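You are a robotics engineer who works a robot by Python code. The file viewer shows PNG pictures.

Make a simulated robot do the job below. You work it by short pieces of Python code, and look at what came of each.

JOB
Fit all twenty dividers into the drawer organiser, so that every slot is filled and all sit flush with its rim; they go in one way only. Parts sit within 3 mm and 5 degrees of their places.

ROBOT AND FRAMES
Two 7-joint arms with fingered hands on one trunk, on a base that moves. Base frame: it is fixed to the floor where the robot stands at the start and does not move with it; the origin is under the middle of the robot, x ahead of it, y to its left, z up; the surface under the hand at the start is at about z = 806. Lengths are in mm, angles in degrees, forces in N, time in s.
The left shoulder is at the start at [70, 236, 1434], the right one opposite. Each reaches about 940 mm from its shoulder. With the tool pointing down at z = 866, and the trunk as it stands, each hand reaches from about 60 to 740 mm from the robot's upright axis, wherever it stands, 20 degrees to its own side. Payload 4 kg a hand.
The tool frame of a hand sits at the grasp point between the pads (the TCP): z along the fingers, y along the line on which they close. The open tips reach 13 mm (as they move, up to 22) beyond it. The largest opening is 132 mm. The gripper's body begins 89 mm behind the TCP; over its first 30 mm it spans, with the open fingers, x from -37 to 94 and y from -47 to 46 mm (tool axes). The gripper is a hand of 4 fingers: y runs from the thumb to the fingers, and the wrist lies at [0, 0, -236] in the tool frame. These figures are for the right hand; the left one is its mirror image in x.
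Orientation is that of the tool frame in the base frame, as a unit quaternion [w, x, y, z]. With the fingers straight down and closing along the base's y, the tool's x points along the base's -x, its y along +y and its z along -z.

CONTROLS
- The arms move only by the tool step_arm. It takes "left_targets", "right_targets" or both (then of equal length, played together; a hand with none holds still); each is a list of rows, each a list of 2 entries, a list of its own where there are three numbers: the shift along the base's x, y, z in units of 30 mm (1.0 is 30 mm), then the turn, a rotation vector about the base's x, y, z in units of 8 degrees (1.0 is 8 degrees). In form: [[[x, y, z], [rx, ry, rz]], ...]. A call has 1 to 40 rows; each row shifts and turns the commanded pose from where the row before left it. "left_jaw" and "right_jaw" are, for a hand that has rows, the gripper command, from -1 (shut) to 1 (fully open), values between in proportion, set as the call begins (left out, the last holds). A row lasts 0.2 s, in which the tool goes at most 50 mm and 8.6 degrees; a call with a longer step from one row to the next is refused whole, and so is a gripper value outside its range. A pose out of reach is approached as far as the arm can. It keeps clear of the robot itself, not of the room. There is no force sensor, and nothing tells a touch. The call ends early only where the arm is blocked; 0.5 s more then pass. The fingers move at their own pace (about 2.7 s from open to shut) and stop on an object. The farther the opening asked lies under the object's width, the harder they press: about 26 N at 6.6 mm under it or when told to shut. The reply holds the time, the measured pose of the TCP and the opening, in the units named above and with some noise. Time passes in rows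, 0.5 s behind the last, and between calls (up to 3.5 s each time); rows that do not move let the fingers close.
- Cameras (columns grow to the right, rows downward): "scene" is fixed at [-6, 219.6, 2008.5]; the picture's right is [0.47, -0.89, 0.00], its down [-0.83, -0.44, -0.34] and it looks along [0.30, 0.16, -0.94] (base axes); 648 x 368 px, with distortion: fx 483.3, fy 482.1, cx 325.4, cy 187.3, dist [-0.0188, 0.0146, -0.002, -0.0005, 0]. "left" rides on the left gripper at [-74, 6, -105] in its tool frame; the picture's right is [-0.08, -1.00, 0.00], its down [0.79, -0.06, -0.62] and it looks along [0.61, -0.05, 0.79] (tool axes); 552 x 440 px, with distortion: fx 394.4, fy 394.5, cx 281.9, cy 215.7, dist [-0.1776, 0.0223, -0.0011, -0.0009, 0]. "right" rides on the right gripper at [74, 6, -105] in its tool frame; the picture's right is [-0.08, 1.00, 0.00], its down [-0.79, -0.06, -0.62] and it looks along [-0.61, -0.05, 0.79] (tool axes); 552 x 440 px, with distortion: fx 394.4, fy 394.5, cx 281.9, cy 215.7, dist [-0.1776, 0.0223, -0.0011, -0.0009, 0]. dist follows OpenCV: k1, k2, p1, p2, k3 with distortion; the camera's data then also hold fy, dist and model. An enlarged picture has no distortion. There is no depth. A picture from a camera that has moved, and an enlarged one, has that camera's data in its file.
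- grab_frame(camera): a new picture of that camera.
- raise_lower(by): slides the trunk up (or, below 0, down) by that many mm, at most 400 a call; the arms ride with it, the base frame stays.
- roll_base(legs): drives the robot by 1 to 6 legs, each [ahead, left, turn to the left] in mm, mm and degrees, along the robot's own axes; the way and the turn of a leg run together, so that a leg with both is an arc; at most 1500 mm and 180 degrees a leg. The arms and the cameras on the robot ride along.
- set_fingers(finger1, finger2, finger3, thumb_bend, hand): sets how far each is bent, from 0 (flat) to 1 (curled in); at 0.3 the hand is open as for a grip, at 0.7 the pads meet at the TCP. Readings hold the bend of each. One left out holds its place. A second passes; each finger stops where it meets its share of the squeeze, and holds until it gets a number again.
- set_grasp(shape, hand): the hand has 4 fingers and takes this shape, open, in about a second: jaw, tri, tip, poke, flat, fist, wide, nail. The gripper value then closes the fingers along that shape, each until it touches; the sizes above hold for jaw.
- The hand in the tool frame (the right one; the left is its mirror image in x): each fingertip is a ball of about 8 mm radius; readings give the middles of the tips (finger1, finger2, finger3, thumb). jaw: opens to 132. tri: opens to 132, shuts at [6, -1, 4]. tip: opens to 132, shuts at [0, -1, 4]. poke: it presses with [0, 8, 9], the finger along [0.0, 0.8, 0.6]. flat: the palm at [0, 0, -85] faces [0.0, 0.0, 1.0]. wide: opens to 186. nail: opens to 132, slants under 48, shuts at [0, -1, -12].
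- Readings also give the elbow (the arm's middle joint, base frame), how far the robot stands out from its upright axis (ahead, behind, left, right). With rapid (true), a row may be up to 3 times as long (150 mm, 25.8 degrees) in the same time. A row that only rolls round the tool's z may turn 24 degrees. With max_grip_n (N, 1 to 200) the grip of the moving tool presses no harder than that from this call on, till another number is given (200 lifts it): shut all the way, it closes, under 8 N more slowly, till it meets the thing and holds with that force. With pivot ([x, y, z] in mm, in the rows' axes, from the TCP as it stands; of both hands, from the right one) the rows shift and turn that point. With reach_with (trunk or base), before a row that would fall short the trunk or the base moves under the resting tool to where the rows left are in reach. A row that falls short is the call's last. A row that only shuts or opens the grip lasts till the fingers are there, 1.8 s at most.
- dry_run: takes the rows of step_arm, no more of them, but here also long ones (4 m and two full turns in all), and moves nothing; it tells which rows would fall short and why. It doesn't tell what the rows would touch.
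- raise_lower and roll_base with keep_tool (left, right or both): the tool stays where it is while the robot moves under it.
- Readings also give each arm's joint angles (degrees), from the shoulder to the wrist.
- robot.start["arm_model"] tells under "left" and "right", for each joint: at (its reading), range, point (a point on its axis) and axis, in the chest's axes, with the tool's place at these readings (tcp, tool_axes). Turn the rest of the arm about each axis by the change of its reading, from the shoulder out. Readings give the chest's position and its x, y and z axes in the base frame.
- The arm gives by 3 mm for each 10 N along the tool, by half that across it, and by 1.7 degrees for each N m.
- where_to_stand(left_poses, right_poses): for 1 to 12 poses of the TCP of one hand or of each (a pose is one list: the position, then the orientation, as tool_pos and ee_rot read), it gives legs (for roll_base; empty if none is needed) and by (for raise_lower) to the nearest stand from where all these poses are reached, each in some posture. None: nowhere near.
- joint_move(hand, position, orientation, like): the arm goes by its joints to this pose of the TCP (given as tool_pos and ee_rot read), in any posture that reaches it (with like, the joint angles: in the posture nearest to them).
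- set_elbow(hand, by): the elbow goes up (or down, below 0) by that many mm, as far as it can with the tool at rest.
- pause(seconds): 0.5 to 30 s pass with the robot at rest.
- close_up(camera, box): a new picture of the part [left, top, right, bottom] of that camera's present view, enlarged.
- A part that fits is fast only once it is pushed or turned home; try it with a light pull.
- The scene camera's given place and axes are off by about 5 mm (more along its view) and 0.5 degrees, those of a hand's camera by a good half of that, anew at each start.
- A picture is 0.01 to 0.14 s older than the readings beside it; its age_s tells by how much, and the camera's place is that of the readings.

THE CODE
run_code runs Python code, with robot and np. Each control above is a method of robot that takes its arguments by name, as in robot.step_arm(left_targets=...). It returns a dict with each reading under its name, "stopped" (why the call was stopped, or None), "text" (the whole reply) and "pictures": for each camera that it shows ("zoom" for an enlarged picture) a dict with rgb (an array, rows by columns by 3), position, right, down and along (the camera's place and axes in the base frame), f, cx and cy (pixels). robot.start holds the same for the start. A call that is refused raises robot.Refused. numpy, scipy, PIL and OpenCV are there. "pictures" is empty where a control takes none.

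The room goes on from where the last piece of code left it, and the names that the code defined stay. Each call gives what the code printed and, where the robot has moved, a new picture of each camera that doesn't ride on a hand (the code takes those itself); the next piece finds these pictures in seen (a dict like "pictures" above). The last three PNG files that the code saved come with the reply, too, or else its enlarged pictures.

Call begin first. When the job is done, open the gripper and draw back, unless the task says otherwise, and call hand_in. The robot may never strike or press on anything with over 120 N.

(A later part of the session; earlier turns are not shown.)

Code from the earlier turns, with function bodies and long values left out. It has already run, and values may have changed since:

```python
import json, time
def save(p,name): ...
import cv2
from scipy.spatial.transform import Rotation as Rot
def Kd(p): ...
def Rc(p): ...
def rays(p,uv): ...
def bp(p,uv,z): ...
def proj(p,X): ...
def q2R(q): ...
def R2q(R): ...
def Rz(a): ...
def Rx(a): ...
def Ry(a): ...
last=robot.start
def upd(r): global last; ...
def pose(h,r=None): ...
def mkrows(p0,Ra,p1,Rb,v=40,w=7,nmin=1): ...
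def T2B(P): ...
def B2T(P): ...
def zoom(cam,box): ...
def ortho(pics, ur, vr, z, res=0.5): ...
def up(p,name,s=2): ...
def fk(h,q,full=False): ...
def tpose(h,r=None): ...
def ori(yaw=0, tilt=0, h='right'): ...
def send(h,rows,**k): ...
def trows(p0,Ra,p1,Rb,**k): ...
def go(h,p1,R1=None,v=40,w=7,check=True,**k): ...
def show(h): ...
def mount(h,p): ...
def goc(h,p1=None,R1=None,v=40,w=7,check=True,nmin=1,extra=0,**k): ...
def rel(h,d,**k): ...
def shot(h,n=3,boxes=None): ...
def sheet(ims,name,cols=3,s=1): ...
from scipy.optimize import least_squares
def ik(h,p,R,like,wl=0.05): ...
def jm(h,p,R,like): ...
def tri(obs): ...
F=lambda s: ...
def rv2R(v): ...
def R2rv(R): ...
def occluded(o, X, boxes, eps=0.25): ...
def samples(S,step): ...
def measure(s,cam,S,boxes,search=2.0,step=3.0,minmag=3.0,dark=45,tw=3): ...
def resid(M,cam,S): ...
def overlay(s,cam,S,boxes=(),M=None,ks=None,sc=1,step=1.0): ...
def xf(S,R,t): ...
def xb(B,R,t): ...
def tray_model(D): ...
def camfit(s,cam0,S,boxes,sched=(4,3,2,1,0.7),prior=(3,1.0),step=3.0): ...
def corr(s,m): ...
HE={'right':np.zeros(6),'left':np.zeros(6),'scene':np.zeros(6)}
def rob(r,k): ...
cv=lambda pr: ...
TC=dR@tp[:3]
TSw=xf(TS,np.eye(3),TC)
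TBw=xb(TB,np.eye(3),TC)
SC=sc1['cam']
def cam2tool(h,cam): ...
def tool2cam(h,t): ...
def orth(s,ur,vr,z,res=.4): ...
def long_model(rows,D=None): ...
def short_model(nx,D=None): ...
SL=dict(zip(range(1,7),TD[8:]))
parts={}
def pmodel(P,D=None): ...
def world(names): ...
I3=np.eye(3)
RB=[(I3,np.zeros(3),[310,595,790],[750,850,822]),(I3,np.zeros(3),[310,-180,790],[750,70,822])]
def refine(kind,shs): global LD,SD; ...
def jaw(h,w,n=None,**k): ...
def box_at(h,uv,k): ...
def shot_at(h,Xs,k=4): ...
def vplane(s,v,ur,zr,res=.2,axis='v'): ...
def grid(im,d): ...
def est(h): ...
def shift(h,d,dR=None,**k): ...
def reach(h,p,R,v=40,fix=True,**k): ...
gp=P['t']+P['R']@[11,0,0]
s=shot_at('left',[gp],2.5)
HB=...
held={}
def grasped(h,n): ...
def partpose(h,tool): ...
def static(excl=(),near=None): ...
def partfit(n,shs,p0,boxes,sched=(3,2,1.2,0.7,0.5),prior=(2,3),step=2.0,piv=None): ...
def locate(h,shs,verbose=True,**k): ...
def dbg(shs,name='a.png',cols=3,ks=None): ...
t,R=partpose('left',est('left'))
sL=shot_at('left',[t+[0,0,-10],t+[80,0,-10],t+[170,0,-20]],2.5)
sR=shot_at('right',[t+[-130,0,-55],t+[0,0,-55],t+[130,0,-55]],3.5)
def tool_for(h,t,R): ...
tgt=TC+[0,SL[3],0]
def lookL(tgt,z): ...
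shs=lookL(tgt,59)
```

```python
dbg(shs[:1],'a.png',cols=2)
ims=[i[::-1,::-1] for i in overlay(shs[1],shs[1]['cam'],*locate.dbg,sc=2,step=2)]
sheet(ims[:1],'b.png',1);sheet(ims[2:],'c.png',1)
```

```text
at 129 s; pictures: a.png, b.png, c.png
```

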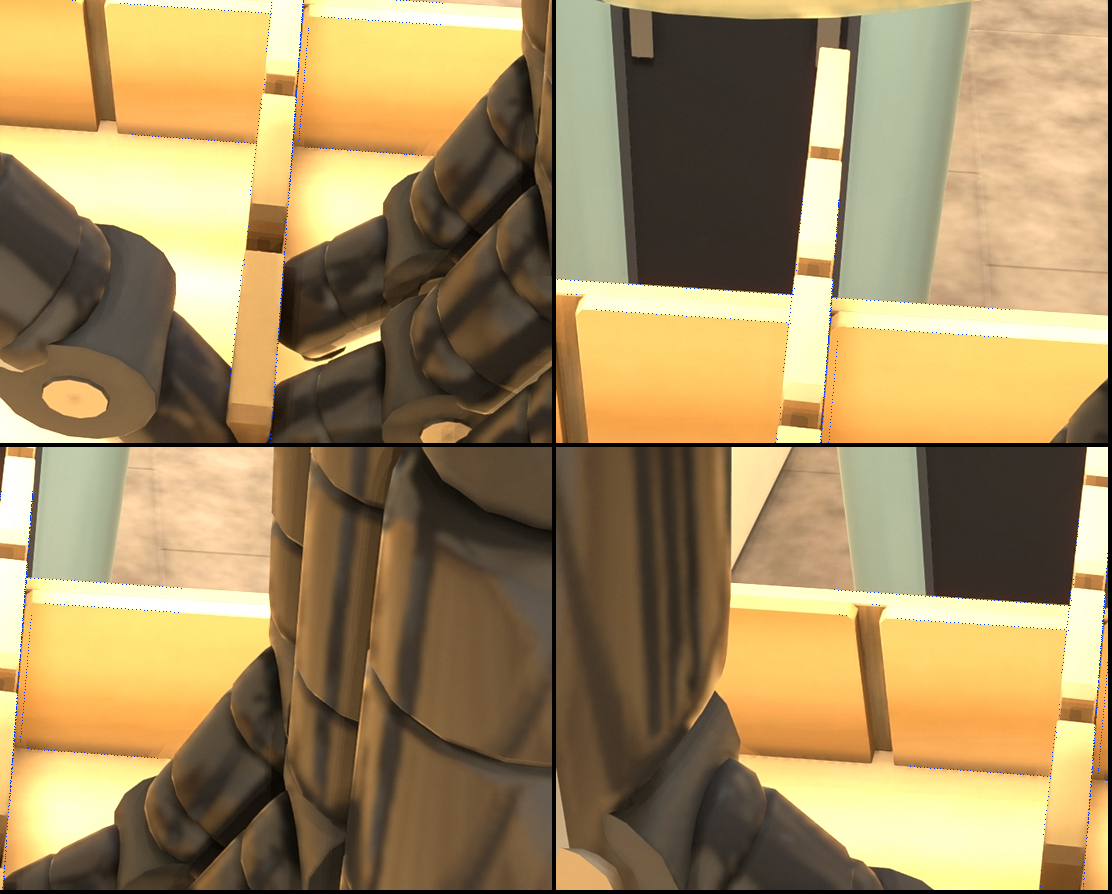

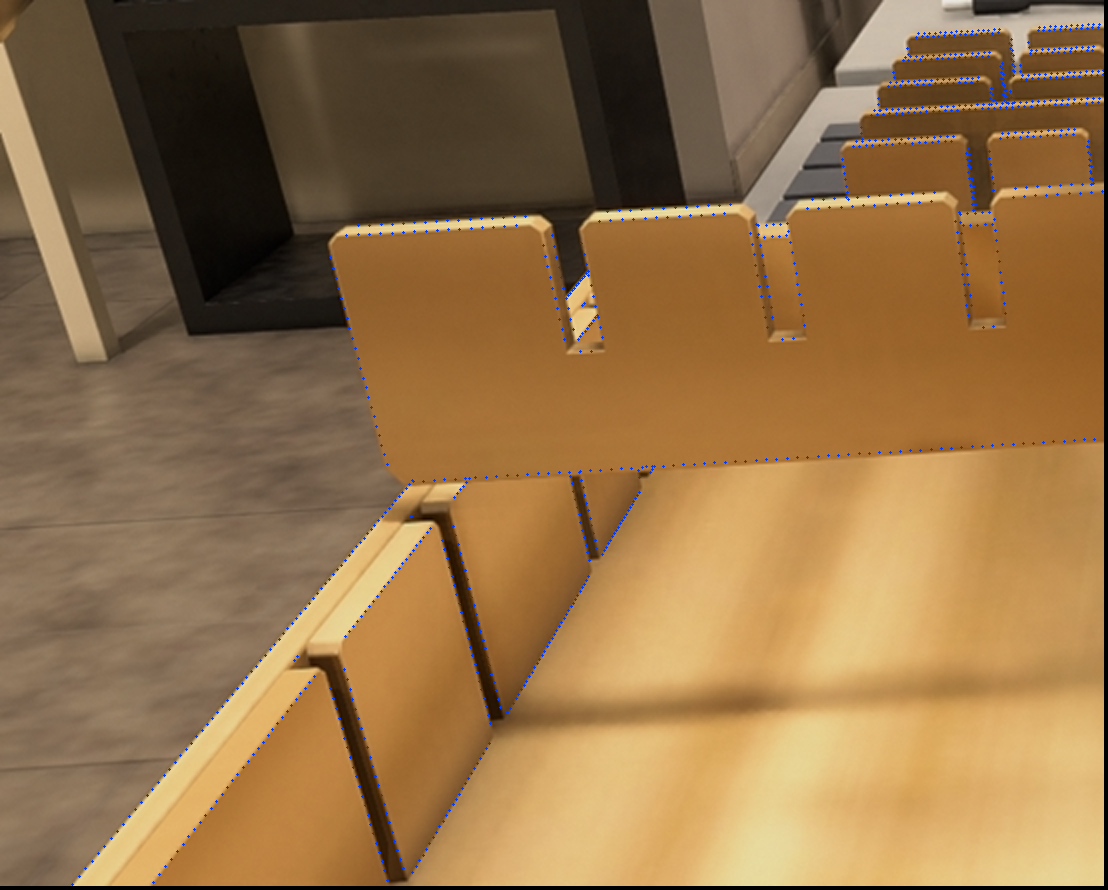

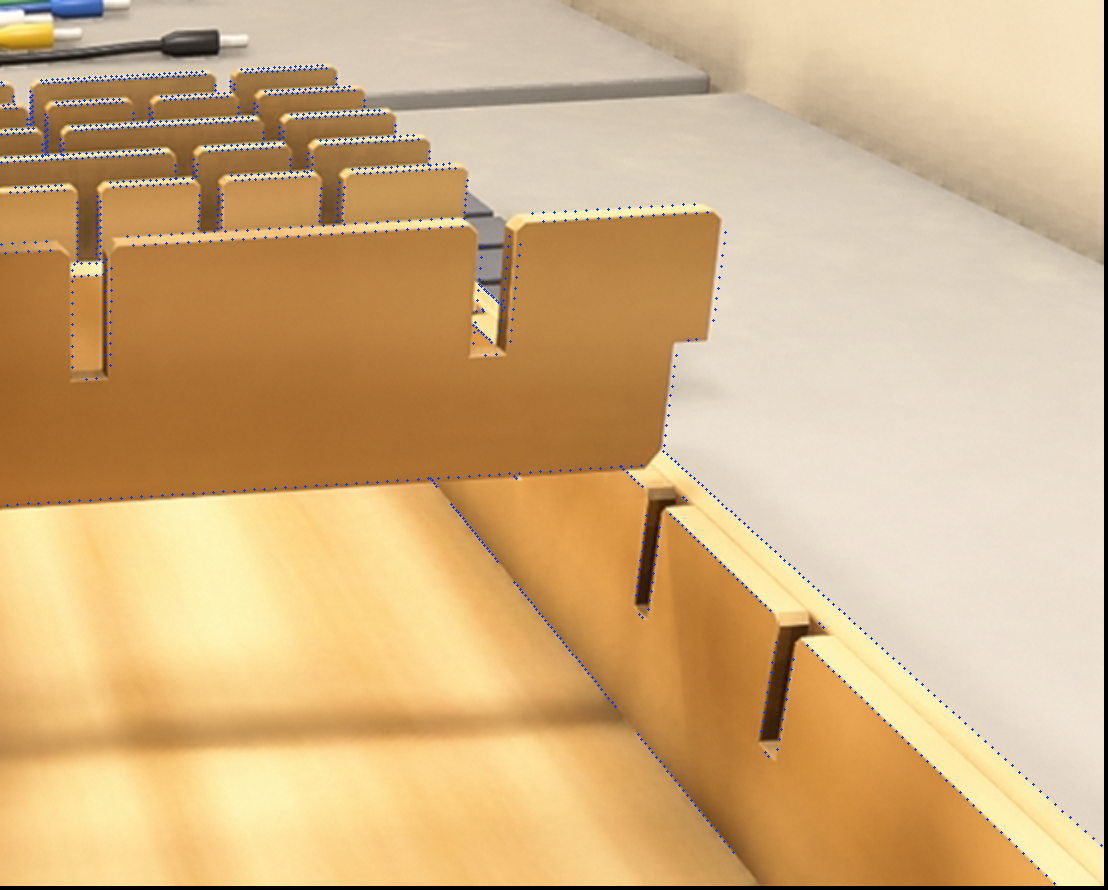

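```python
def handcaps(tool,wide=False):
    t,R=tool; C=[]
    for x in (-23,0,23):
        pts=[[x,11,5],[x,27.5,-9],[x,41,-40],[x,34,-90]]
        C+=[('c',t+R@np.array(a,float),t+R@np.array(b,float),r) for a,b,r in zip(pts[:-1],pts[1:],(8.5,10.5,11))]
    pts=[[0,-12,3],[0,-20,-16],[0,-40,-42],[0,-30,-90]]
    C+=[('c',t+R@np.array(a,float),t+R@np.array(b,float),r) for a,b,r in zip(pts[:-1],pts[1:],(9.5,11.5,12))]
    return C+[(R,t,[-30,-46,-240],[30,46,-89])]
def occluded(o,X,boxes,eps=0.25):
    oc=np.zeros(len(X),bool)
    if len(X)==0: return oc
    D=X-o; L=np.linalg.norm(D,axis=1); U=D/L[:,None]
    for b in boxes:
        if isinstance(b[0],str):
            _,a,c,r=b; n=int(np.linalg.norm(c-a)/4)+2; Q=a+(c-a)*np.linspace(0,1,n)[:,None]-o
            s=np.clip(U@Q.T,0,L[:,None]); d2=(Q**2).sum(1)[None]-2*s*(U@Q.T)+s*s
            oc|=(d2<r*r).any(1); continue
        R,t,lo,hi=b
        ol=(o-t)@R; d=(X-t)@R-ol; d=np.where(np.abs(d)<1e-9,1e-9,d)
        t1=(np.array(lo)+eps-ol)/d; t2=(np.array(hi)-eps-ol)/d
        tn=np.minimum(t1,t2).max(1); tf=np.maximum(t1,t2).min(1)
        oc|=(tn<tf)&(tn<1)&(tf>0)
    return oc
def static(excl=(),rack=False):
    names=[n for n in parts if n not in excl]
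    S,B=world(names); pl=[n for n in names if parts[n].get('placed')]
    if rack: return np.concatenate([TSw,S]),TBw+B+RB
    return (np.concatenate([TSw,world(pl)[0]]) if pl else TSw),TBw+B+RB
def locate(h,shs,verbose=True,sched=(3,2,1.3,.8,.5),prior=(2,3),rack=False,n=None):
    free=h is None
    if not free: n=held[h]['n']; io=[i for i,s in enumerate(shs) if s['h']==h][0]
    S,B=static([n],rack); Sp,Bp=pmodel(parts[n]); nc=len(shs)
    c0=[SC if s['h']=='scene' else corr(s,HE[s['h']]) for s in shs]
    def unp(x):
        cams=[(c[0]+x[6+6*i:9+6*i],rv2R(x[9+6*i:12+6*i])@c[1]) for i,c in enumerate(c0)]
        if free: tool=None; p0=(parts[n]['t'],parts[n]['R'])
        else: tool=cam2tool(h,cams[io]); p0=partpose(h,tool)
        return cams,tool,(p0[0]+x[:3],rv2R(x[3:6])@p0[1])
    x=np.zeros(6+6*nc); pr=np.r_[[prior[0]]*3,[prior[1]]*3,np.concatenate([[.7]*3+[.1]*3 if s['h']!='scene' else [.2]*3+[.01]*3 for s in shs])]
    for se in sched:
        cams,tool,pp=unp(x); Sw=np.concatenate([S,xf(Sp,pp[1],pp[0])]); Bw=B+xb(Bp,pp[1],pp[0])+([] if free else handcaps(tool))
        Ms=[measure(s,c,Sw,Bw,se,step=2.5,dark=30) for s,c in zip(shs,cams)]
        def f(x):
            cams,tool,pp=unp(x); Sw=np.concatenate([S,xf(Sp,pp[1],pp[0])])
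            return np.concatenate([rob(resid(M,c,Sw),max(se/4,.15))*.5 for c,M in zip(cams,Ms)]+[x/pr])
        sol=least_squares(f,x,method='lm'); x=sol.x
    cams,tool,pp=unp(x); Sw=np.concatenate([S,xf(Sp,pp[1],pp[0])]); q=[]
    for i,(s,c,M) in enumerate(zip(shs,cams,Ms)):
        s['cam']=c; r=np.abs(resid(M,c,Sw))<.25; m=M[:,0]>=len(S)
        q.append((int((~m).sum()),float(r[~m].mean()) if (~m).any() else 0,int(m.sum()),float(r[m].mean()) if m.any() else 0))
        if verbose: print('  cam',s['h'],x[6+6*i:12+6*i],'static %d %.2f part %d %.2f'%q[-1])
    if not free: held[h].update(R=tool[1].T@pp[1],t=tool[1].T@(pp[0]-tool[0]))
    if verbose: print('  part dx',x[:6],'at',pp[0]-TC,Rot.from_matrix(pp[1]).as_euler('xyz',degrees=True),'' if free else held[h]['t'])
    locate.dbg=(Sw,Bw); locate.q=q; locate.x=x
    return pp,tool
pp,tool=locate('left',shs)
dbg(shs)
```

```text
cam left [-1.48  1.27 -0.83  0.06  0.06 -0.09] static 500 0.93 part 545 0.94
  cam right [ 0.41  0.38  0.07  0.01  0.   -0.07] static 561 0.94 part 660 0.61
  part dx [-0.68 -0.03 -0.6  -0.01 -0.03 -0.01] at [-1.26 45.42 58.18] [ 0.15 -0.11 -0.07] [10.79  0.72 -4.79]
at 129 s; pictures: a.png
```

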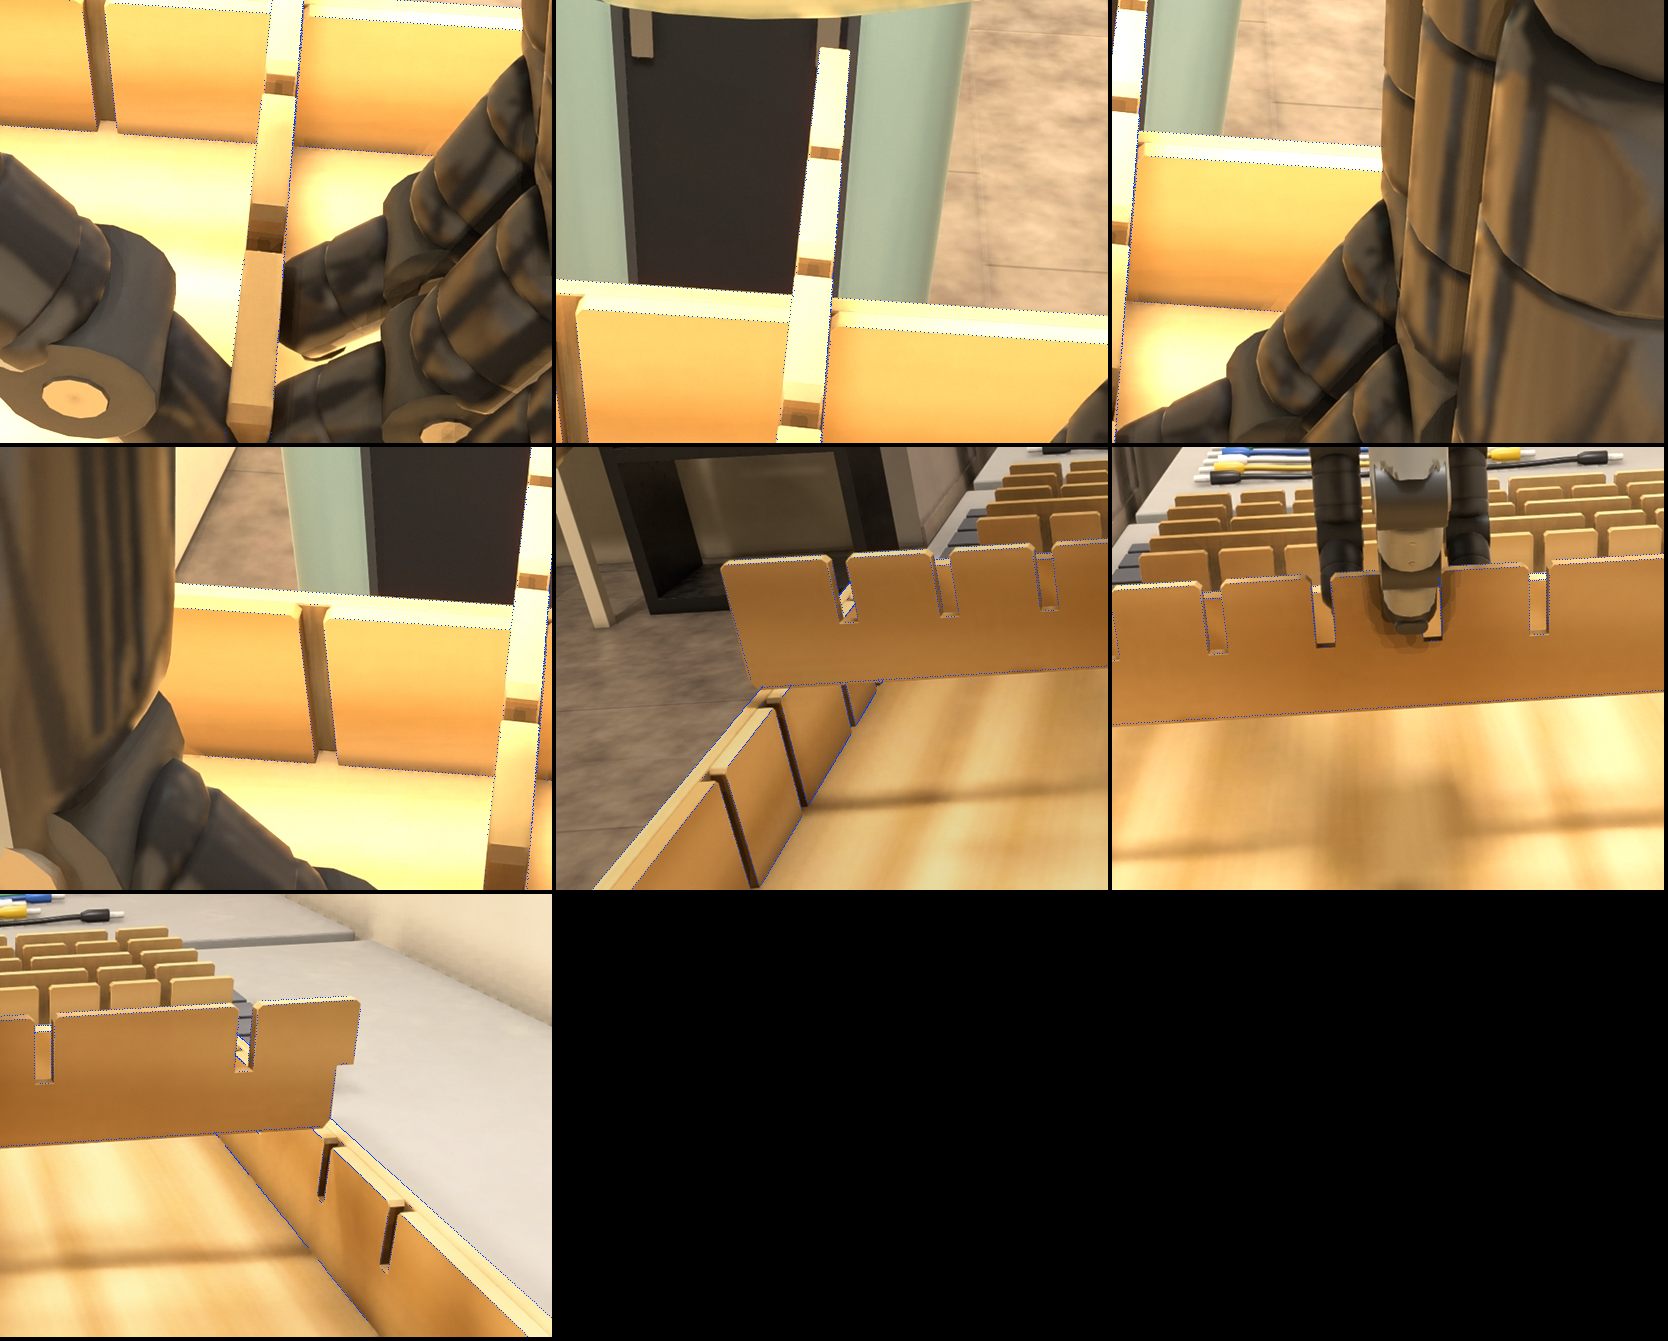

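```python
def segres(s,n,se=1.2):
    Sw,Bw=locate.dbg; Sp=pmodel(parts[n])[0]; k0=len(Sw)-len(Sp)
    M=measure(s,s['cam'],Sw,Bw,se,step=2,dark=30); r=resid(M,s['cam'],Sw)
    for i in range(len(Sp)):
        m=M[:,0]==k0+i
        if m.sum()>3: print(Sp[i].ravel(),m.sum(),np.median(r[m]).round(2),r[m].std().round(2),M[m,2:4].mean(0))
segres(shs[1],'L3')
```

```text
[172.14   3.01   0.   139.45   3.01   0.  ] 16 -0.03 0.01 [0.06 1.  ]
[126.35   3.01   0.    63.51   3.01   0.  ] 49 -0.01 0.02 [0.06 1.  ]
[50.4   3.01  0.   25.54  3.01  0.  ] 13 0.01 0.04 [0.06 1.  ]
[ 12.43   3.01   0.   -12.43   3.01   0.  ] 6 -0.01 0.16 [0.06 1.  ]
[-25.54   3.01   0.   -50.4    3.01   0.  ] 19 0.02 0.02 [0.06 1.  ]
[-63.51   3.01   0.   -88.38   3.01   0.  ] 24 -0.01 0.02 [0.06 1.  ]
[-101.48    3.01    0.   -126.35    3.01    0.  ] 12 -0.06 0.02 [0.06 1.  ]
[-139.45    3.01    0.   -172.14    3.01    0.  ] 16 -0.05 0.01 [0.06 1.  ]
[136.45   3.01  -3.   136.45   3.01 -23.48] 10 -0.03 0.09 [1.   0.09]
[ 60.51   3.01  -3.    60.51   3.01 -23.48] 20 -0.1 0.03 [1.   0.01]
[ 22.54   3.01  -3.    22.54   3.01 -23.48] 10 -0.05 0.17 [ 1.   -0.04]
[-15.43   3.01  -3.   -15.43   3.01 -23.48] 8 -0.39 0.21 [ 1.   -0.08]
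[-22.54   3.01  -3.   -22.54   3.01 -23.48] 10 0.33 0.03 [ 1.   -0.09]
[-60.51   3.01  -3.   -60.51   3.01 -23.48] 20 0.23 0.48 [ 0.99 -0.13]
[-98.48   3.01  -3.   -98.48   3.01 -23.48] 10 0.09 0.04 [ 0.98 -0.18]
[-136.45    3.01   -3.   -136.45    3.01  -23.48] 10 0.01 0.15 [ 0.98 -0.22]
[172.14  -3.01   0.   139.45  -3.01   0.  ] 16 -0.06 0.02 [0.06 1.  ]
[126.35  -3.01   0.    63.51  -3.01   0.  ] 48 -0.01 0.03 [0.06 1.  ]
[50.4  -3.01  0.   25.54 -3.01  0.  ] 16 -0.08 0.08 [0.06 1.  ]
[ 12.43  -3.01   0.   -12.43  -3.01   0.  ] 7 -0.18 0.06 [0.06 1.  ]
[-25.54  -3.01   0.   -50.4   -3.01   0.  ] 20 -0.07 0.05 [0.06 1.  ]
[-63.51  -3.01   0.   -88.38  -3.01   0.  ] 24 -0.01 0.01 [0.06 1.  ]
[-101.48   -3.01    0.   -126.35   -3.01    0.  ] 12 0.01 0.01 [0.06 1.  ]
[-139.45   -3.01    0.   -172.14   -3.01    0.  ] 16 0.02 0.01 [0.06 1.  ]
[136.45  -3.01  -3.   136.45  -3.01 -23.48] 10 -0.33 0.15 [1.  0.1]
[129.35  -3.01  -3.   129.35  -3.01 -23.48] 10 0.08 0.16 [1.   0.09]
[ 60.51  -3.01  -3.    60.51  -3.01 -23.48] 20 -0.02 0.06 [1.   0.01]
[ 53.4   -3.01  -3.    53.4   -3.01 -23.48] 20 0.1 0.15 [1. 0.]
[ 54.96  -3.01 -24.98  58.96  -3.01 -24.98] 4 -0.54 0.03 [-0.06 -1.  ]
[ 22.54  -3.01  -3.    22.54  -3.01 -23.48] 10 -0.45 0.12 [ 1.   -0.04]
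[-15.43  -3.01  -3.   -15.43  -3.01 -23.48] 10 -0.18 0.19 [ 1.   -0.08]
[-22.54  -3.01  -3.   -22.54  -3.01 -23.48] 10 0.63 0.05 [ 1.   -0.09]
[-53.4   -3.01  -3.   -53.4   -3.01 -23.48] 14 -0.09 0.24 [ 0.99 -0.12]
[-60.51  -3.01  -3.   -60.51  -3.01 -23.48] 20 0.08 0.15 [ 0.99 -0.13]
[-58.96  -3.01 -24.98 -54.96  -3.01 -24.98] 4 -0.54 0.04 [-0.06 -1.  ]
[-91.38  -3.01  -3.   -91.38  -3.01 -23.48] 7 0.05 0.09 [ 0.99 -0.17]
[-98.48  -3.01  -3.   -98.48  -3.01 -23.48] 10 0.24 0.16 [ 0.98 -0.18]
[-129.35   -3.01   -3.   -129.35   -3.01  -23.48] 10 -0.22 0.13 [ 0.98 -0.21]
[-136.45   -3.01   -3.   -136.45   -3.01  -23.48] 10 0.3 0.28 [ 0.98 -0.22]
[175.14  -3.01  -3.   175.14  -3.01 -21.88] 9 -0.06 0.13 [0.99 0.14]
[168.79  -3.01 -26.38 168.79  -3.01 -46.32] 10 0.31 0.09 [0.99 0.13]
[-175.14   -3.01   -3.   -175.14   -3.01  -46.32] 22 -0.46 0.19 [ 0.96 -0.27]
[ 165.79   -3.01  -49.32 -172.14   -3.01  -49.32] 227 0.89 0.08 [0.06 1.  ]
at 129 s; pictures: none, as the robot has not moved
```

```python
LD=np.array([175.1,6,50.1,6.85,25.4,38,168.9,24.4]); SD=np.array([11.9,5.9,50.1,6.85,25.0])
def align(h,tool,t,R,**k):
    p,Rt=tool_for(h,t,R); k.setdefault('v',10); k.setdefault('extra',2)
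    return shift(h,p-tool[0],Rt@tool[1].T,**k)
pp,tool=locate('left',shs)
align('left',tool,tgt+[0,0,54],I3)
shs=lookL(tgt,54); pp,tool=locate('left',shs)
```

```text
cam left [-1.56  1.25 -0.84  0.05  0.05 -0.09] static 500 0.93 part 552 0.95
  cam right [ 0.39  0.4   0.04  0.01 -0.   -0.07] static 557 0.94 part 700 0.86
  part dx [ 0.08  0.   -0.   -0.06 -0.01 -0.01] at [-1.25 45.4  58.16] [ 0.09 -0.13 -0.09] [10.71  0.72 -4.79]
  cam left [-0.88 -1.13 -0.35  0.05  0.    0.03] static 482 0.95 part 498 0.94
  cam right [ 0.44  0.46  0.52 -0.06 -0.   -0.07] static 679 0.91 part 706 0.77
  part dx [ 0.03 -0.01  0.04 -0.01 -0.02 -0.01] at [-0.62 46.07 53.65] [-0.16  0.28 -0.03] [10.69  0.71 -4.83]
at 130 s; pictures: scene, 418_zoom.png, 419_zoom.png, 420_zoom.png
```

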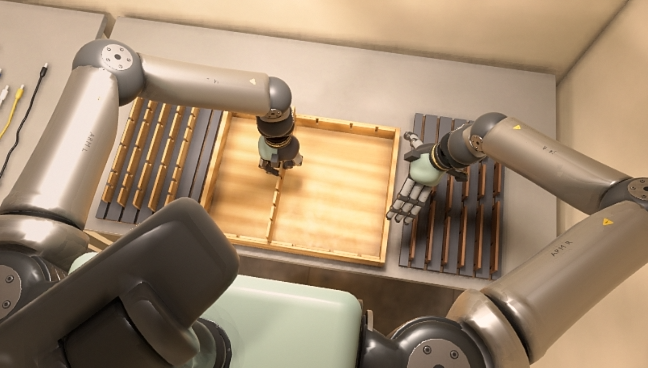

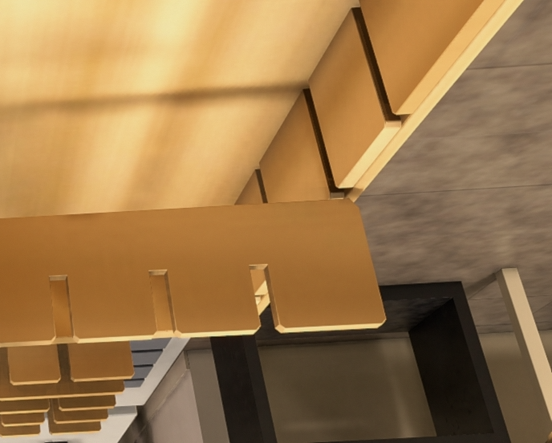

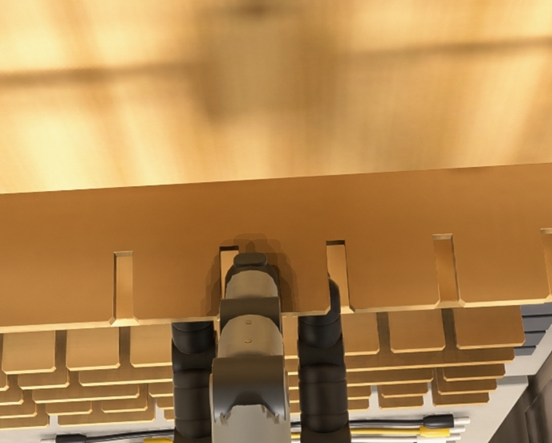

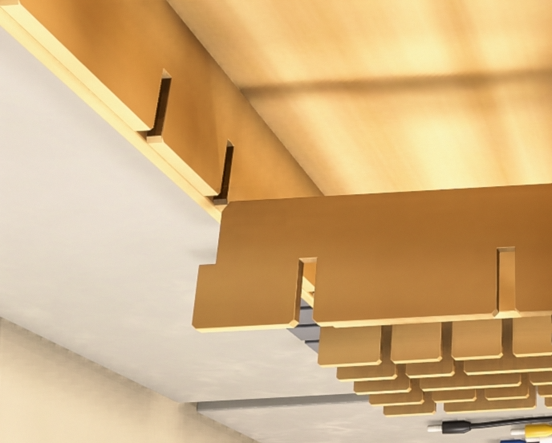

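```python
shift('left',[0.5,0,-13],v=4,extra=2)
shs=lookL(tgt,41); pp,tool=locate('left',shs)
e=pp[0]-tgt
if abs(e[2]-40.65)<1.2:
    shift('left',[-e[0]*.7,-e[1]*.7,-12],v=4,extra=2)
    shs=lookL(tgt,28); pp,tool=locate('left',shs)
dbg(shs[1:])
```

```text
cam left [-0.37 -0.1  -0.29 -0.03 -0.02 -0.1 ] static 459 0.94 part 467 0.92
  cam right [ 0.3   0.45  0.31 -0.04 -0.01 -0.07] static 888 0.88 part 712 0.82
  part dx [ 1.21 -0.16  0.42 -0.01  2.72  0.21] at [ 1.77 45.99 40.77] [-0.16  3.09  0.14] [ 9.48  0.56 -5.27]
  cam left [-1.27 -0.19 -0.21  0.02  0.03 -0.05] static 460 0.93 part 390 0.95
  cam right [ 0.33  0.5   0.36 -0.04 -0.01 -0.06] static 953 0.90 part 536 0.54
  part dx [ 0.15 -0.12  1.52  0.15  2.75  0.03] at [ 1.12 45.75 30.92] [-0.02  6.07  0.16] [ 9.37  0.47 -6.79]
at 133 s; pictures: scene, a.png
```

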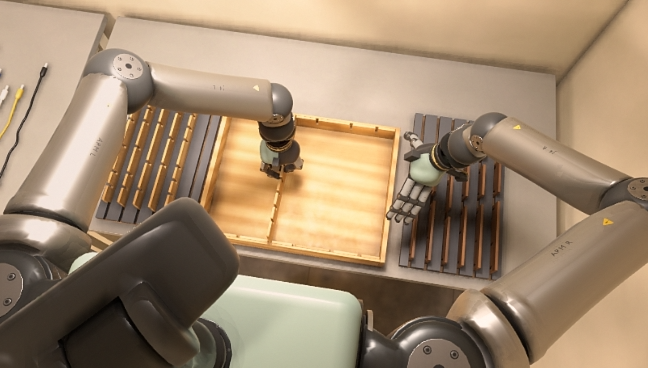

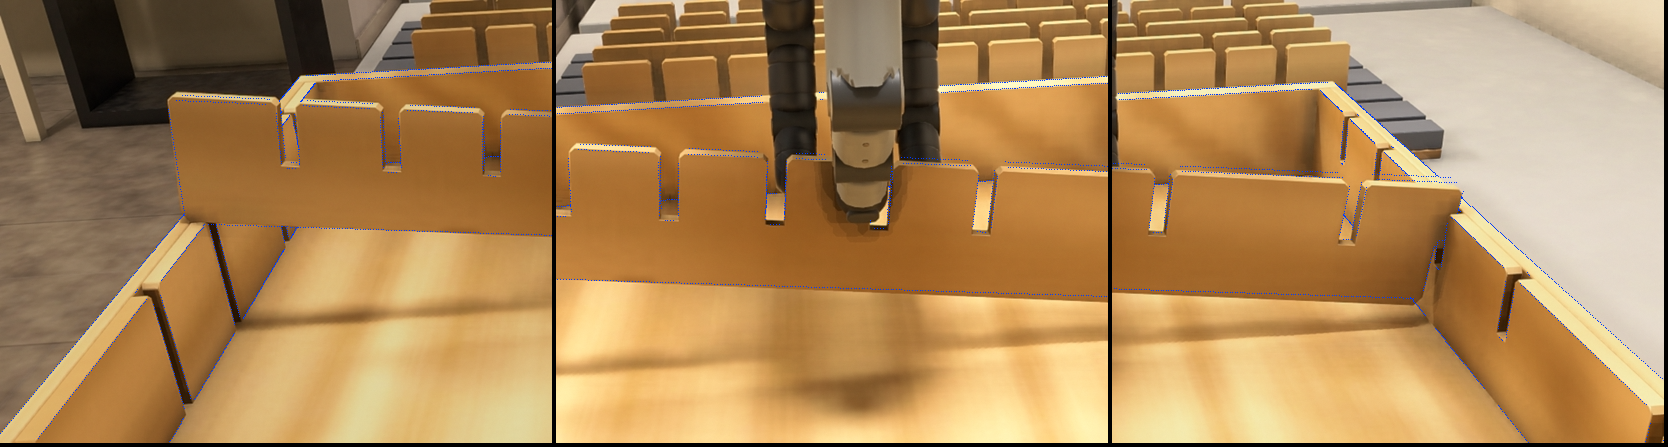

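```python
s1=shot_at('right',[tgt+[-172,0,0],tgt+[172,0,-10]],6)
s2=shot_at('scene',[tgt+[-172,0,0],tgt+[172,0,0]],6)
s3=shot_at('left',[tgt+[-172,0,0]],6)
sheet([t['rgb'][::-1,::-1] for t in s1['tiles']],'a.png',2,1.6)
sheet([t['rgb'] for t in s2['tiles']],'b.png',2,1.4)
up(s3['tiles'][0],'c.png')
pp,tool=locate('left',shs,sched=(4,3,2,1.3,.8,.5))
```

```text
cam left [-1.44 -0.27 -0.24  0.01  0.02 -0.06] static 461 0.90 part 390 0.92
  cam right [ 0.24  0.57  0.33 -0.03 -0.02 -0.07] static 966 0.87 part 708 0.82
  part dx [ 0.15 -0.05 -0.78 -0.31  0.67 -0.04] at [ 1.12 45.62 30.1 ] [-0.35  6.73  0.07] [ 9.2   0.41 -6.02]
at 133 s; pictures: a.png, b.png, c.png
```

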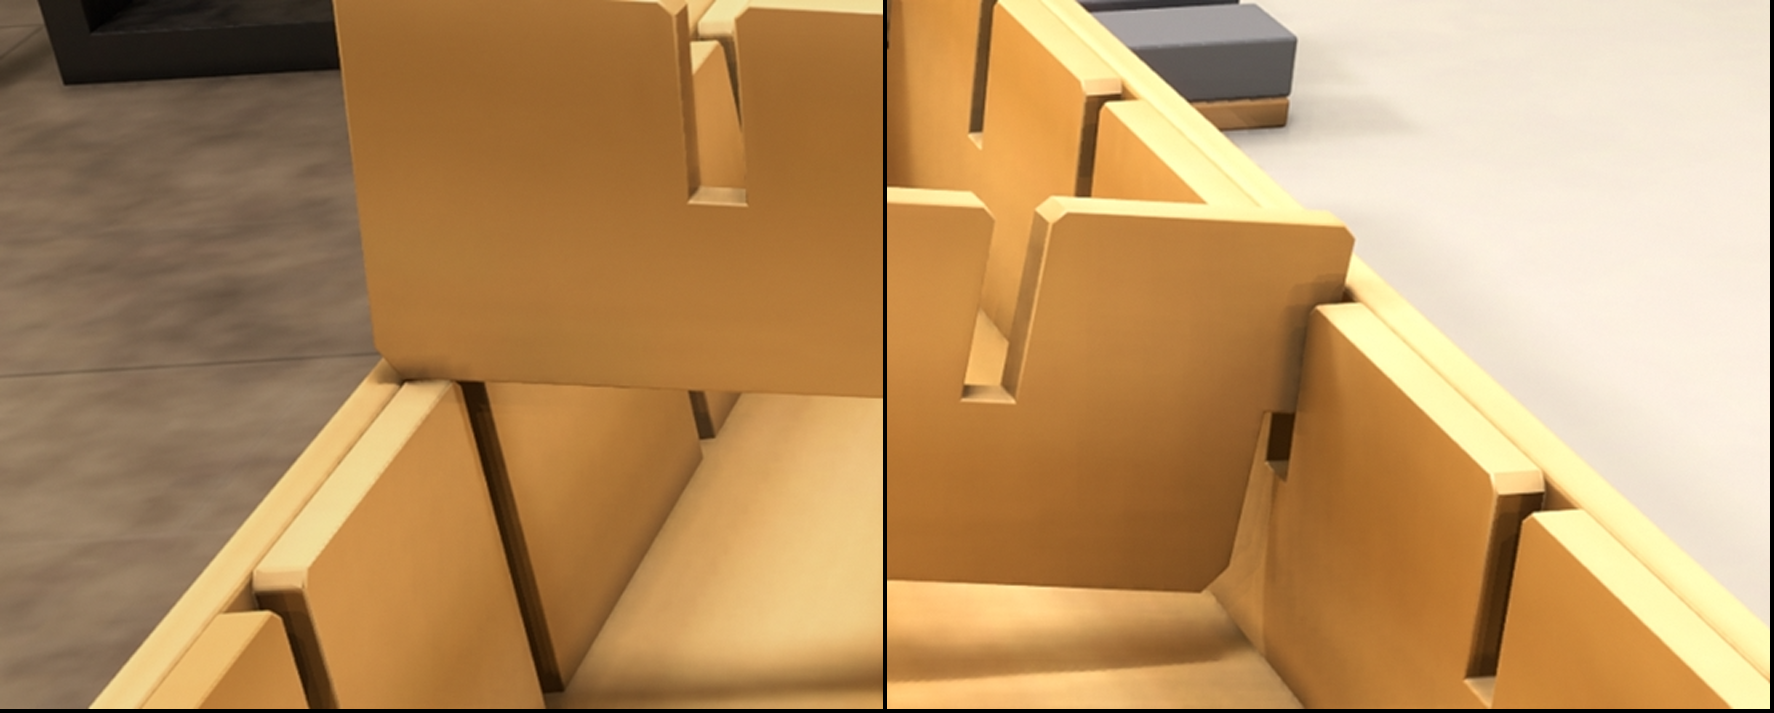

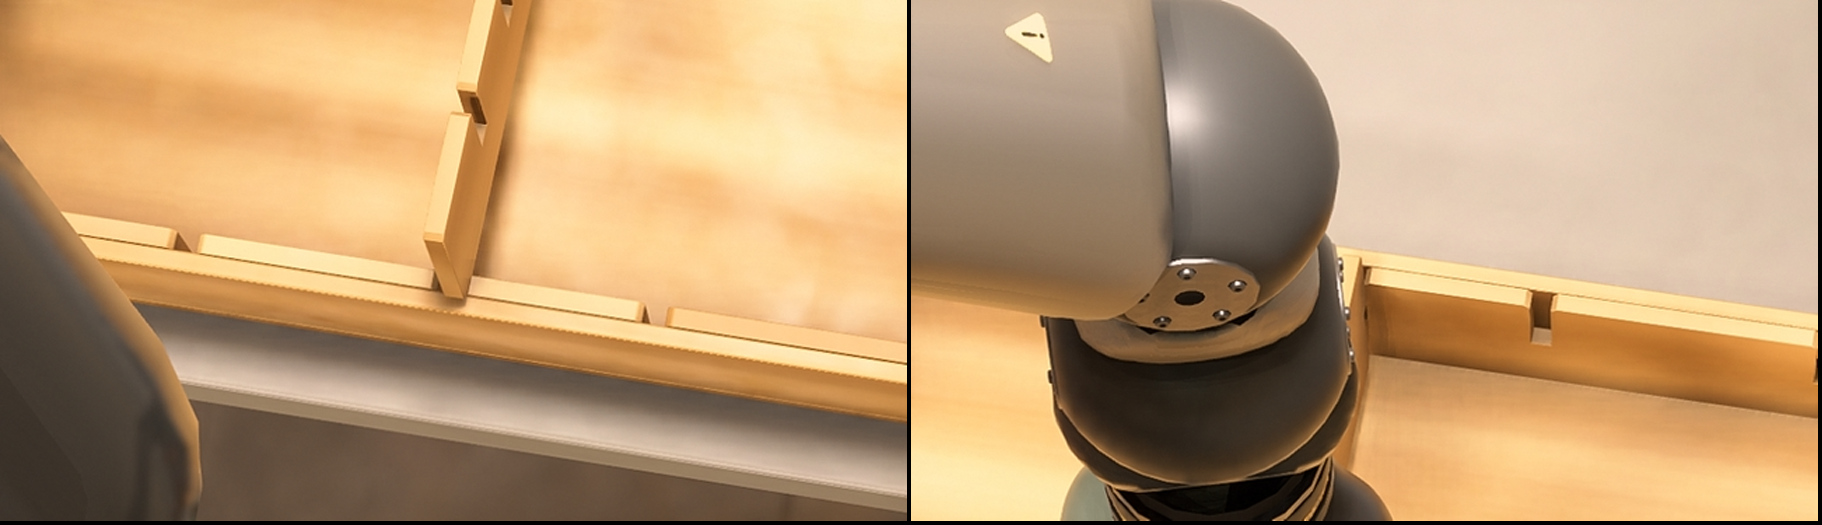

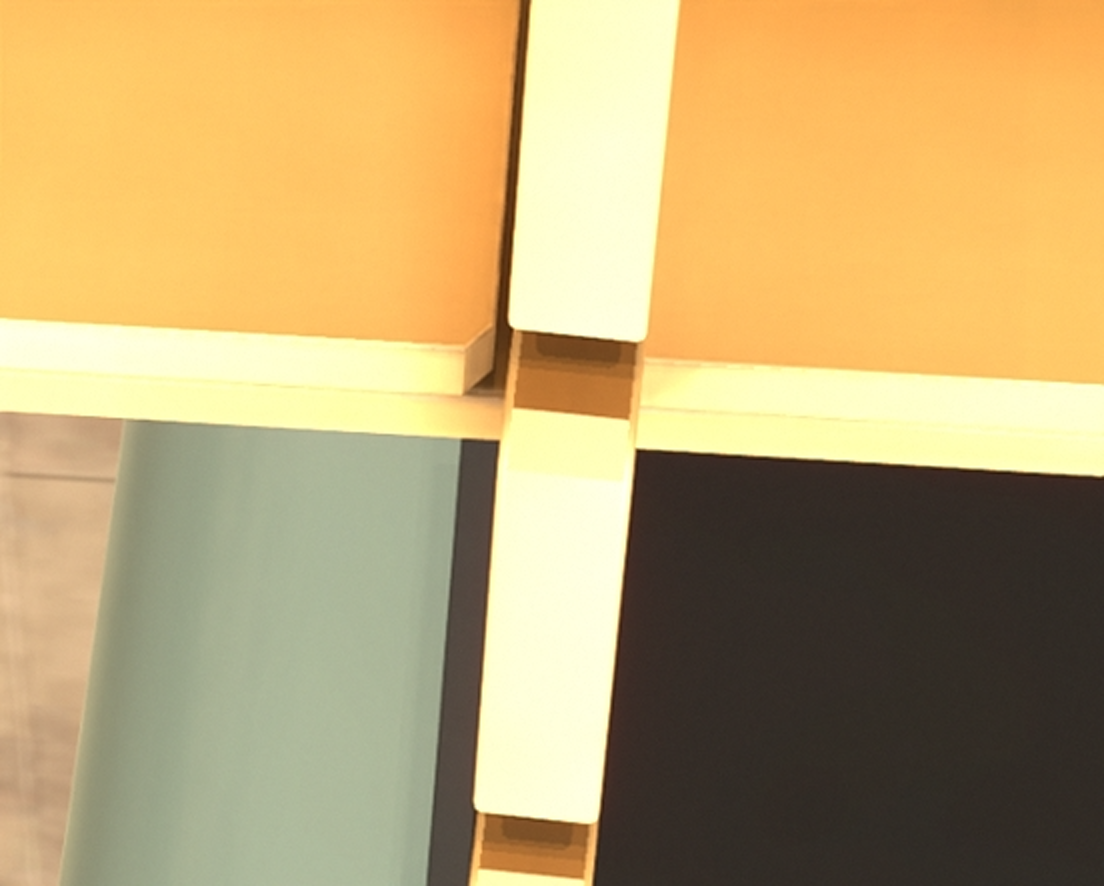

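```python
def lookL(tgt,z):
    sL=shot_at('left',[tgt+[-60,0,z-5],tgt+[-170,0,z/3-15]],[2,3])
    sR=shot_at('right',[tgt+[-140,0,z/2-20],tgt+[140,0,z/2-20]],3)
    return [sL,sR]
def rep(pp,tgt):
    t,R=pp; nb=t+R@[-172,0,-50.1]-tgt; fb=t+R@[172,0,-24.4]-tgt
    print('ctr',t-tgt,'rpy',Rot.from_matrix(R).as_euler('xyz',degrees=True),'nearbot',nb+[172,0,0],'fartab',fb-[172,0,0],'q',np.round([q[1::2] for q in locate.q],2).ravel())
    return nb,fb
def obsL(z,**k):
    global shs,pp,tool
    shs=lookL(tgt,z); pp,tool=locate('left',shs,verbose=False,**k); return rep(pp,tgt)
shift('left',[0,0.3,50],v=8,extra=1)
obsL(80)
align('left',tool,tgt+[0,0,58],I3,w=3)
obsL(58)
for d in [(0,.3,0),(0,.3,0),(0,.3,0),(0,-.3,0),(0,-.3,0),(0,-.3,0),(0,0,-2),(0,0,-2),(0,0,2),(0,0,2)]:
    shift('left',d,extra=2); print(d,end=' '); obsL(58,sched=(1.5,.8,.5))
dbg(shs,cols=2)
```

```text
ctr [ 0.23 -0.14 80.07] rpy [-0.39  5.32 -0.09] nearbot [-3.67 -0.19 46.14] fartab [-2.77 -0.59 39.83] q [0.97 0.91 0.97 0.44]
ctr [ 0.41  0.09 59.49] rpy [-0.25 -0.49 -0.06] nearbot [0.85 0.04 7.91] fartab [ 0.61 -0.19 36.57] q [0.92 0.88 0.95 0.51]
(0, 0.3, 0) ctr [ 0.69  0.68 59.77] rpy [-0.16 -0.14 -0.1 ] nearbot [0.82 0.85 9.24] fartab [ 0.75  0.3  35.8 ] q [0.99 0.8  0.95 0.46]
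(0, 0.3, 0) ctr [ 1.56  0.77 60.7 ] rpy [-0.17 -0.21 -0.06] nearbot [1.75 0.81 9.97] fartab [ 1.65  0.52 36.94] q [0.98 0.81 0.95 0.39]
(0, 0.3, 0) ctr [ 4.53  0.42 61.83] rpy [-0.03  0.03  0.02] nearbot [ 4.5   0.35 11.82] fartab [ 4.51  0.46 37.33] q [0.98 0.79 0.94 0.52]
(0, -0.3, 0) ctr [ 7.13  0.53 61.81] rpy [-0.03  0.04  0.05] nearbot [ 7.1   0.35 11.85] fartab [ 7.12  0.66 37.28] q [0.98 0.79 0.95 0.58]
(0, -0.3, 0) ctr [ 8.2   0.69 61.8 ] rpy [-0.08  0.04  0.1 ] nearbot [ 8.17  0.34 11.83] fartab [ 8.19  0.94 37.27] q [0.99 0.79 0.95 0.6 ]
(0, -0.3, 0) ctr [ 7.62  0.48 62.15] rpy [-0.13 -0.07  0.04] nearbot [ 7.68  0.24 11.85] fartab [ 7.65  0.55 37.95] q [0.98 0.79 0.95 0.67]
(0, 0, -2) ctr [ 7.87 -0.81 61.7 ] rpy [-0.34  0.04 -0.51] nearbot [ 7.84  0.44 11.71] fartab [ 7.85 -2.5  37.18] q [0.99 0.86 0.96 0.6 ]
(0, 0, -2) ctr [ 9.88 -0.09 59.8 ] rpy [-0.22  0.13 -0.43] nearbot [ 9.78  1.01 10.09] fartab [ 9.82 -1.48 35.01] q [0.99 0.9  0.95 0.39]
(0, 0, 2) ctr [10.43 -0.38 61.89] rpy [-0.31 -0.04 -0.51] nearbot [10.47  0.87 11.67] fartab [10.44 -2.03 37.6 ] q [0.99 0.94 0.94 0.49]
(0, 0, 2) ctr [13.52 -0.2  62.2 ] rpy [-0.32 -0.17 -0.46] nearbot [13.67  0.91 11.59] fartab [13.58 -1.73 38.31] q [0.99 0.87 0.95 0.55]
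at 143 s; pictures: scene, a.png
```

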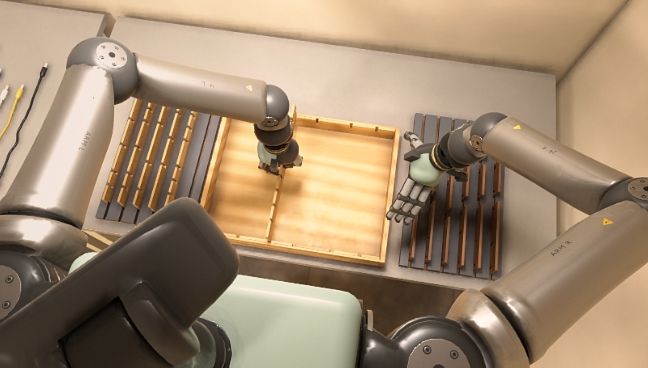

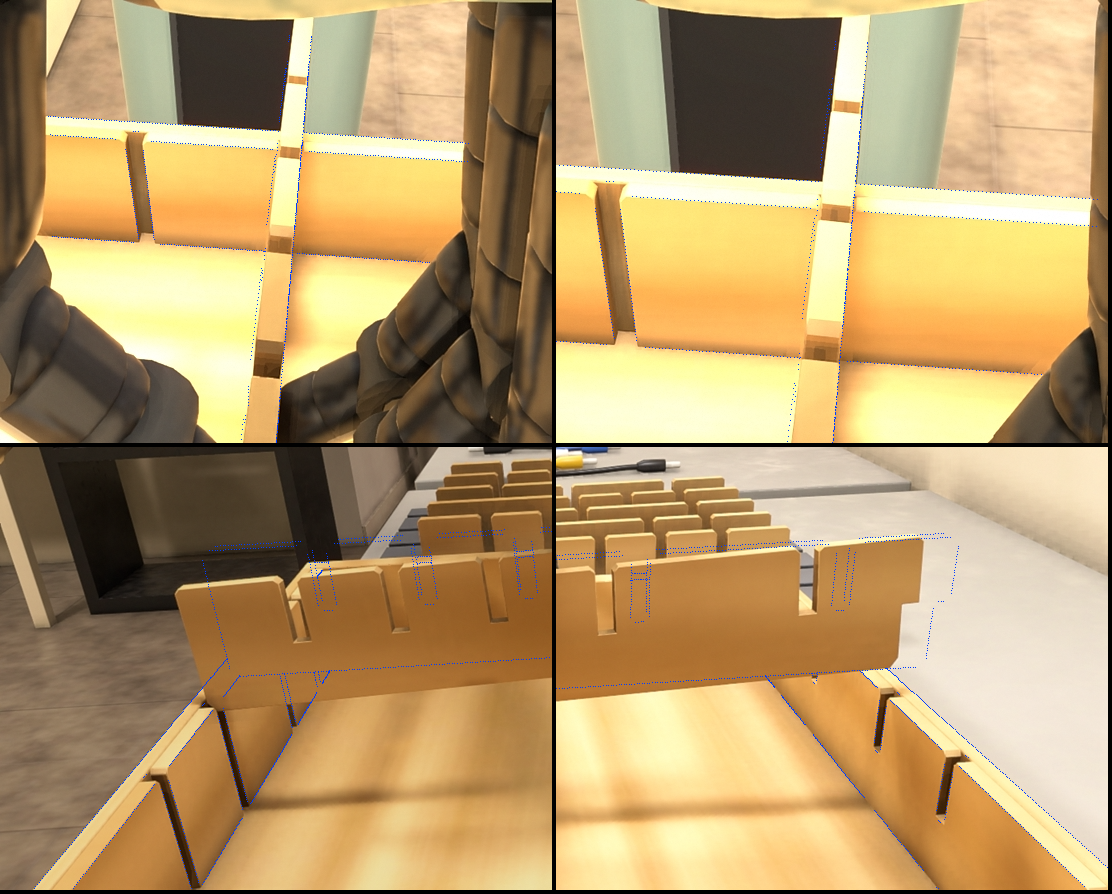

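```python
def tensor(p,sg):
    key='T%.1f'%sg
    if key not in p:
        im=cv2.GaussianBlur(np.array(p['rgb']).astype(np.float32),(0,0),1.0)
        gx=cv2.Sobel(im,cv2.CV_32F,1,0)/8; gy=cv2.Sobel(im,cv2.CV_32F,0,1)/8
        a=(gx*gx).sum(2);b=(gx*gy).sum(2);c=(gy*gy).sum(2); m=np.sqrt(a+c)+1e-6; w=np.clip((m-1.5)/6,0,1)/(m*m)
        p[key]=cv2.GaussianBlur(np.dstack([(a-c)*w,2*b*w]),(0,0),sg)
    return p[key]
def coarse(n,shs,cams,pp,piv,B,rng,steps,sg=2.5):
    # search in the part's own axes: x,y,z,roll,pitch,yaw about piv
    Sp,Bp=pmodel(parts[n]); t,R=pp; I,T=samples(Sp,4.); Xl=Sp[I,0]+(Sp[I,1]-Sp[I,0])*T[:,None]; Dl=Sp[I,1]-Sp[I,0]; Dl/=np.linalg.norm(Dl,axis=1)[:,None]
    ax=[np.arange(-r,r+1e-6,s) if r else np.zeros(1) for r,s in zip(rng,steps)]
    C=np.array(np.meshgrid(*ax,indexing='ij')).reshape(6,-1).T
    Rl=Rot.from_rotvec(np.radians(C[:,3:])).as_matrix(); pl=R.T@(piv-t)
    Rw=R@Rl; tw=t+(pl+C[:,:3]-Rl@pl)@R.T
    score=np.zeros(len(C))
    for s,(o,Rcam) in zip(shs,cams):
        vis=~occluded(o,Xl@R.T+t,B+xb(Bp,R,t)); X=Xl[vis]; D=Dl[vis]
        c0=(X@R.T+t-o)@Rcam; c1=c0+D@R.T@Rcam; tg=c1[:,:2]/c1[:,2:]-c0[:,:2]/c0[:,2:]; an=np.arctan2(tg[:,1],tg[:,0])+np.pi/2
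        for p in s['tiles']:
            Tn=tensor(p,sg); H,W=Tn.shape[:2]; uv=c0[:,:2]/c0[:,2:]*p['f']+[p['cx'],p['cy']]
            m=(uv[:,0]>0)&(uv[:,0]<W)&(uv[:,1]>0)&(uv[:,1]<H)&(c0[:,2]>20)
            if not m.any(): continue
            c=(np.einsum('cij,nj->cni',Rw,X[m])+tw[:,None]-o)@Rcam
            u=np.clip(np.round(c[...,0]/c[...,2]*p['f']+p['cx']),0,W-1).astype(int); v=np.clip(np.round(c[...,1]/c[...,2]*p['f']+p['cy']),0,H-1).astype(int)
            g=Tn[v,u]; score+=np.maximum(g[...,0]*np.cos(2*an[m])+g[...,1]*np.sin(2*an[m]),0).sum(1)
    k=score.argmax(); return (tw[k],Rw[k]),C[k],score[k]
def relocate(h,shs,rng=(4,0,4,0,7,0),steps=(1,1,1,1,.35,1),verbose=False,**k):
    n=held[h]['n']; cams=[SC if s['h']=='scene' else corr(s,HE[s['h']]) for s in shs]; io=[i for i,s in enumerate(shs) if s['h']==h][0]
    tool=cam2tool(h,cams[io]); B=static([n])[1]+handcaps(tool); ob=[i for i in range(len(shs)) if i!=io]
    pp,c,sc=coarse(n,[shs[i] for i in ob],[cams[i] for i in ob],partpose(h,tool),tool[0]+tool[1]@[0,0,4],B,rng,steps)
    if verbose: print('  coarse',c,sc)
    held[h].update(R=tool[1].T@pp[1],t=tool[1].T@(pp[0]-tool[0]))
    return locate(h,shs,verbose=verbose,**k)
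held['left'].update(t=np.array([10.,.6,-5.5]),R=Ry(180)@Ry(3))
t0=time.time(); pp,tool=relocate('left',shs,verbose=True); rep(pp,tgt); print(time.time()-t0)
print(R2rv(held['left']['R']@Ry(180)))
dbg(shs,cols=2)
```

```text
coarse [-1.   0.  -1.   0.  -0.7  0. ] 158.73574006757687
  cam left [-1.35 -0.95 -0.25  0.    0.    0.06] static 392 0.99 part 391 0.97
  cam right [ 0.29  0.32  0.27 -0.02 -0.02 -0.08] static 595 0.95 part 425 0.87
  part dx [ 1.65 -0.11  0.79 -1.56 -0.31 -0.53] at [ 0.17 45.72 55.34] [-0.32 -2.63 -0.49] [ 9.46  0.51 -5.09]
ctr [ 0.17 -0.28 55.34] rpy [-0.32 -2.63 -0.49] nearbot [ 2.65  0.89 -2.59] fartab [ 1.1  -1.88 38.86] q [0.99 0.97 0.95 0.87]
2.097338914871216
[1.59 1.98 0.43]
at 143 s; pictures: a.png
```

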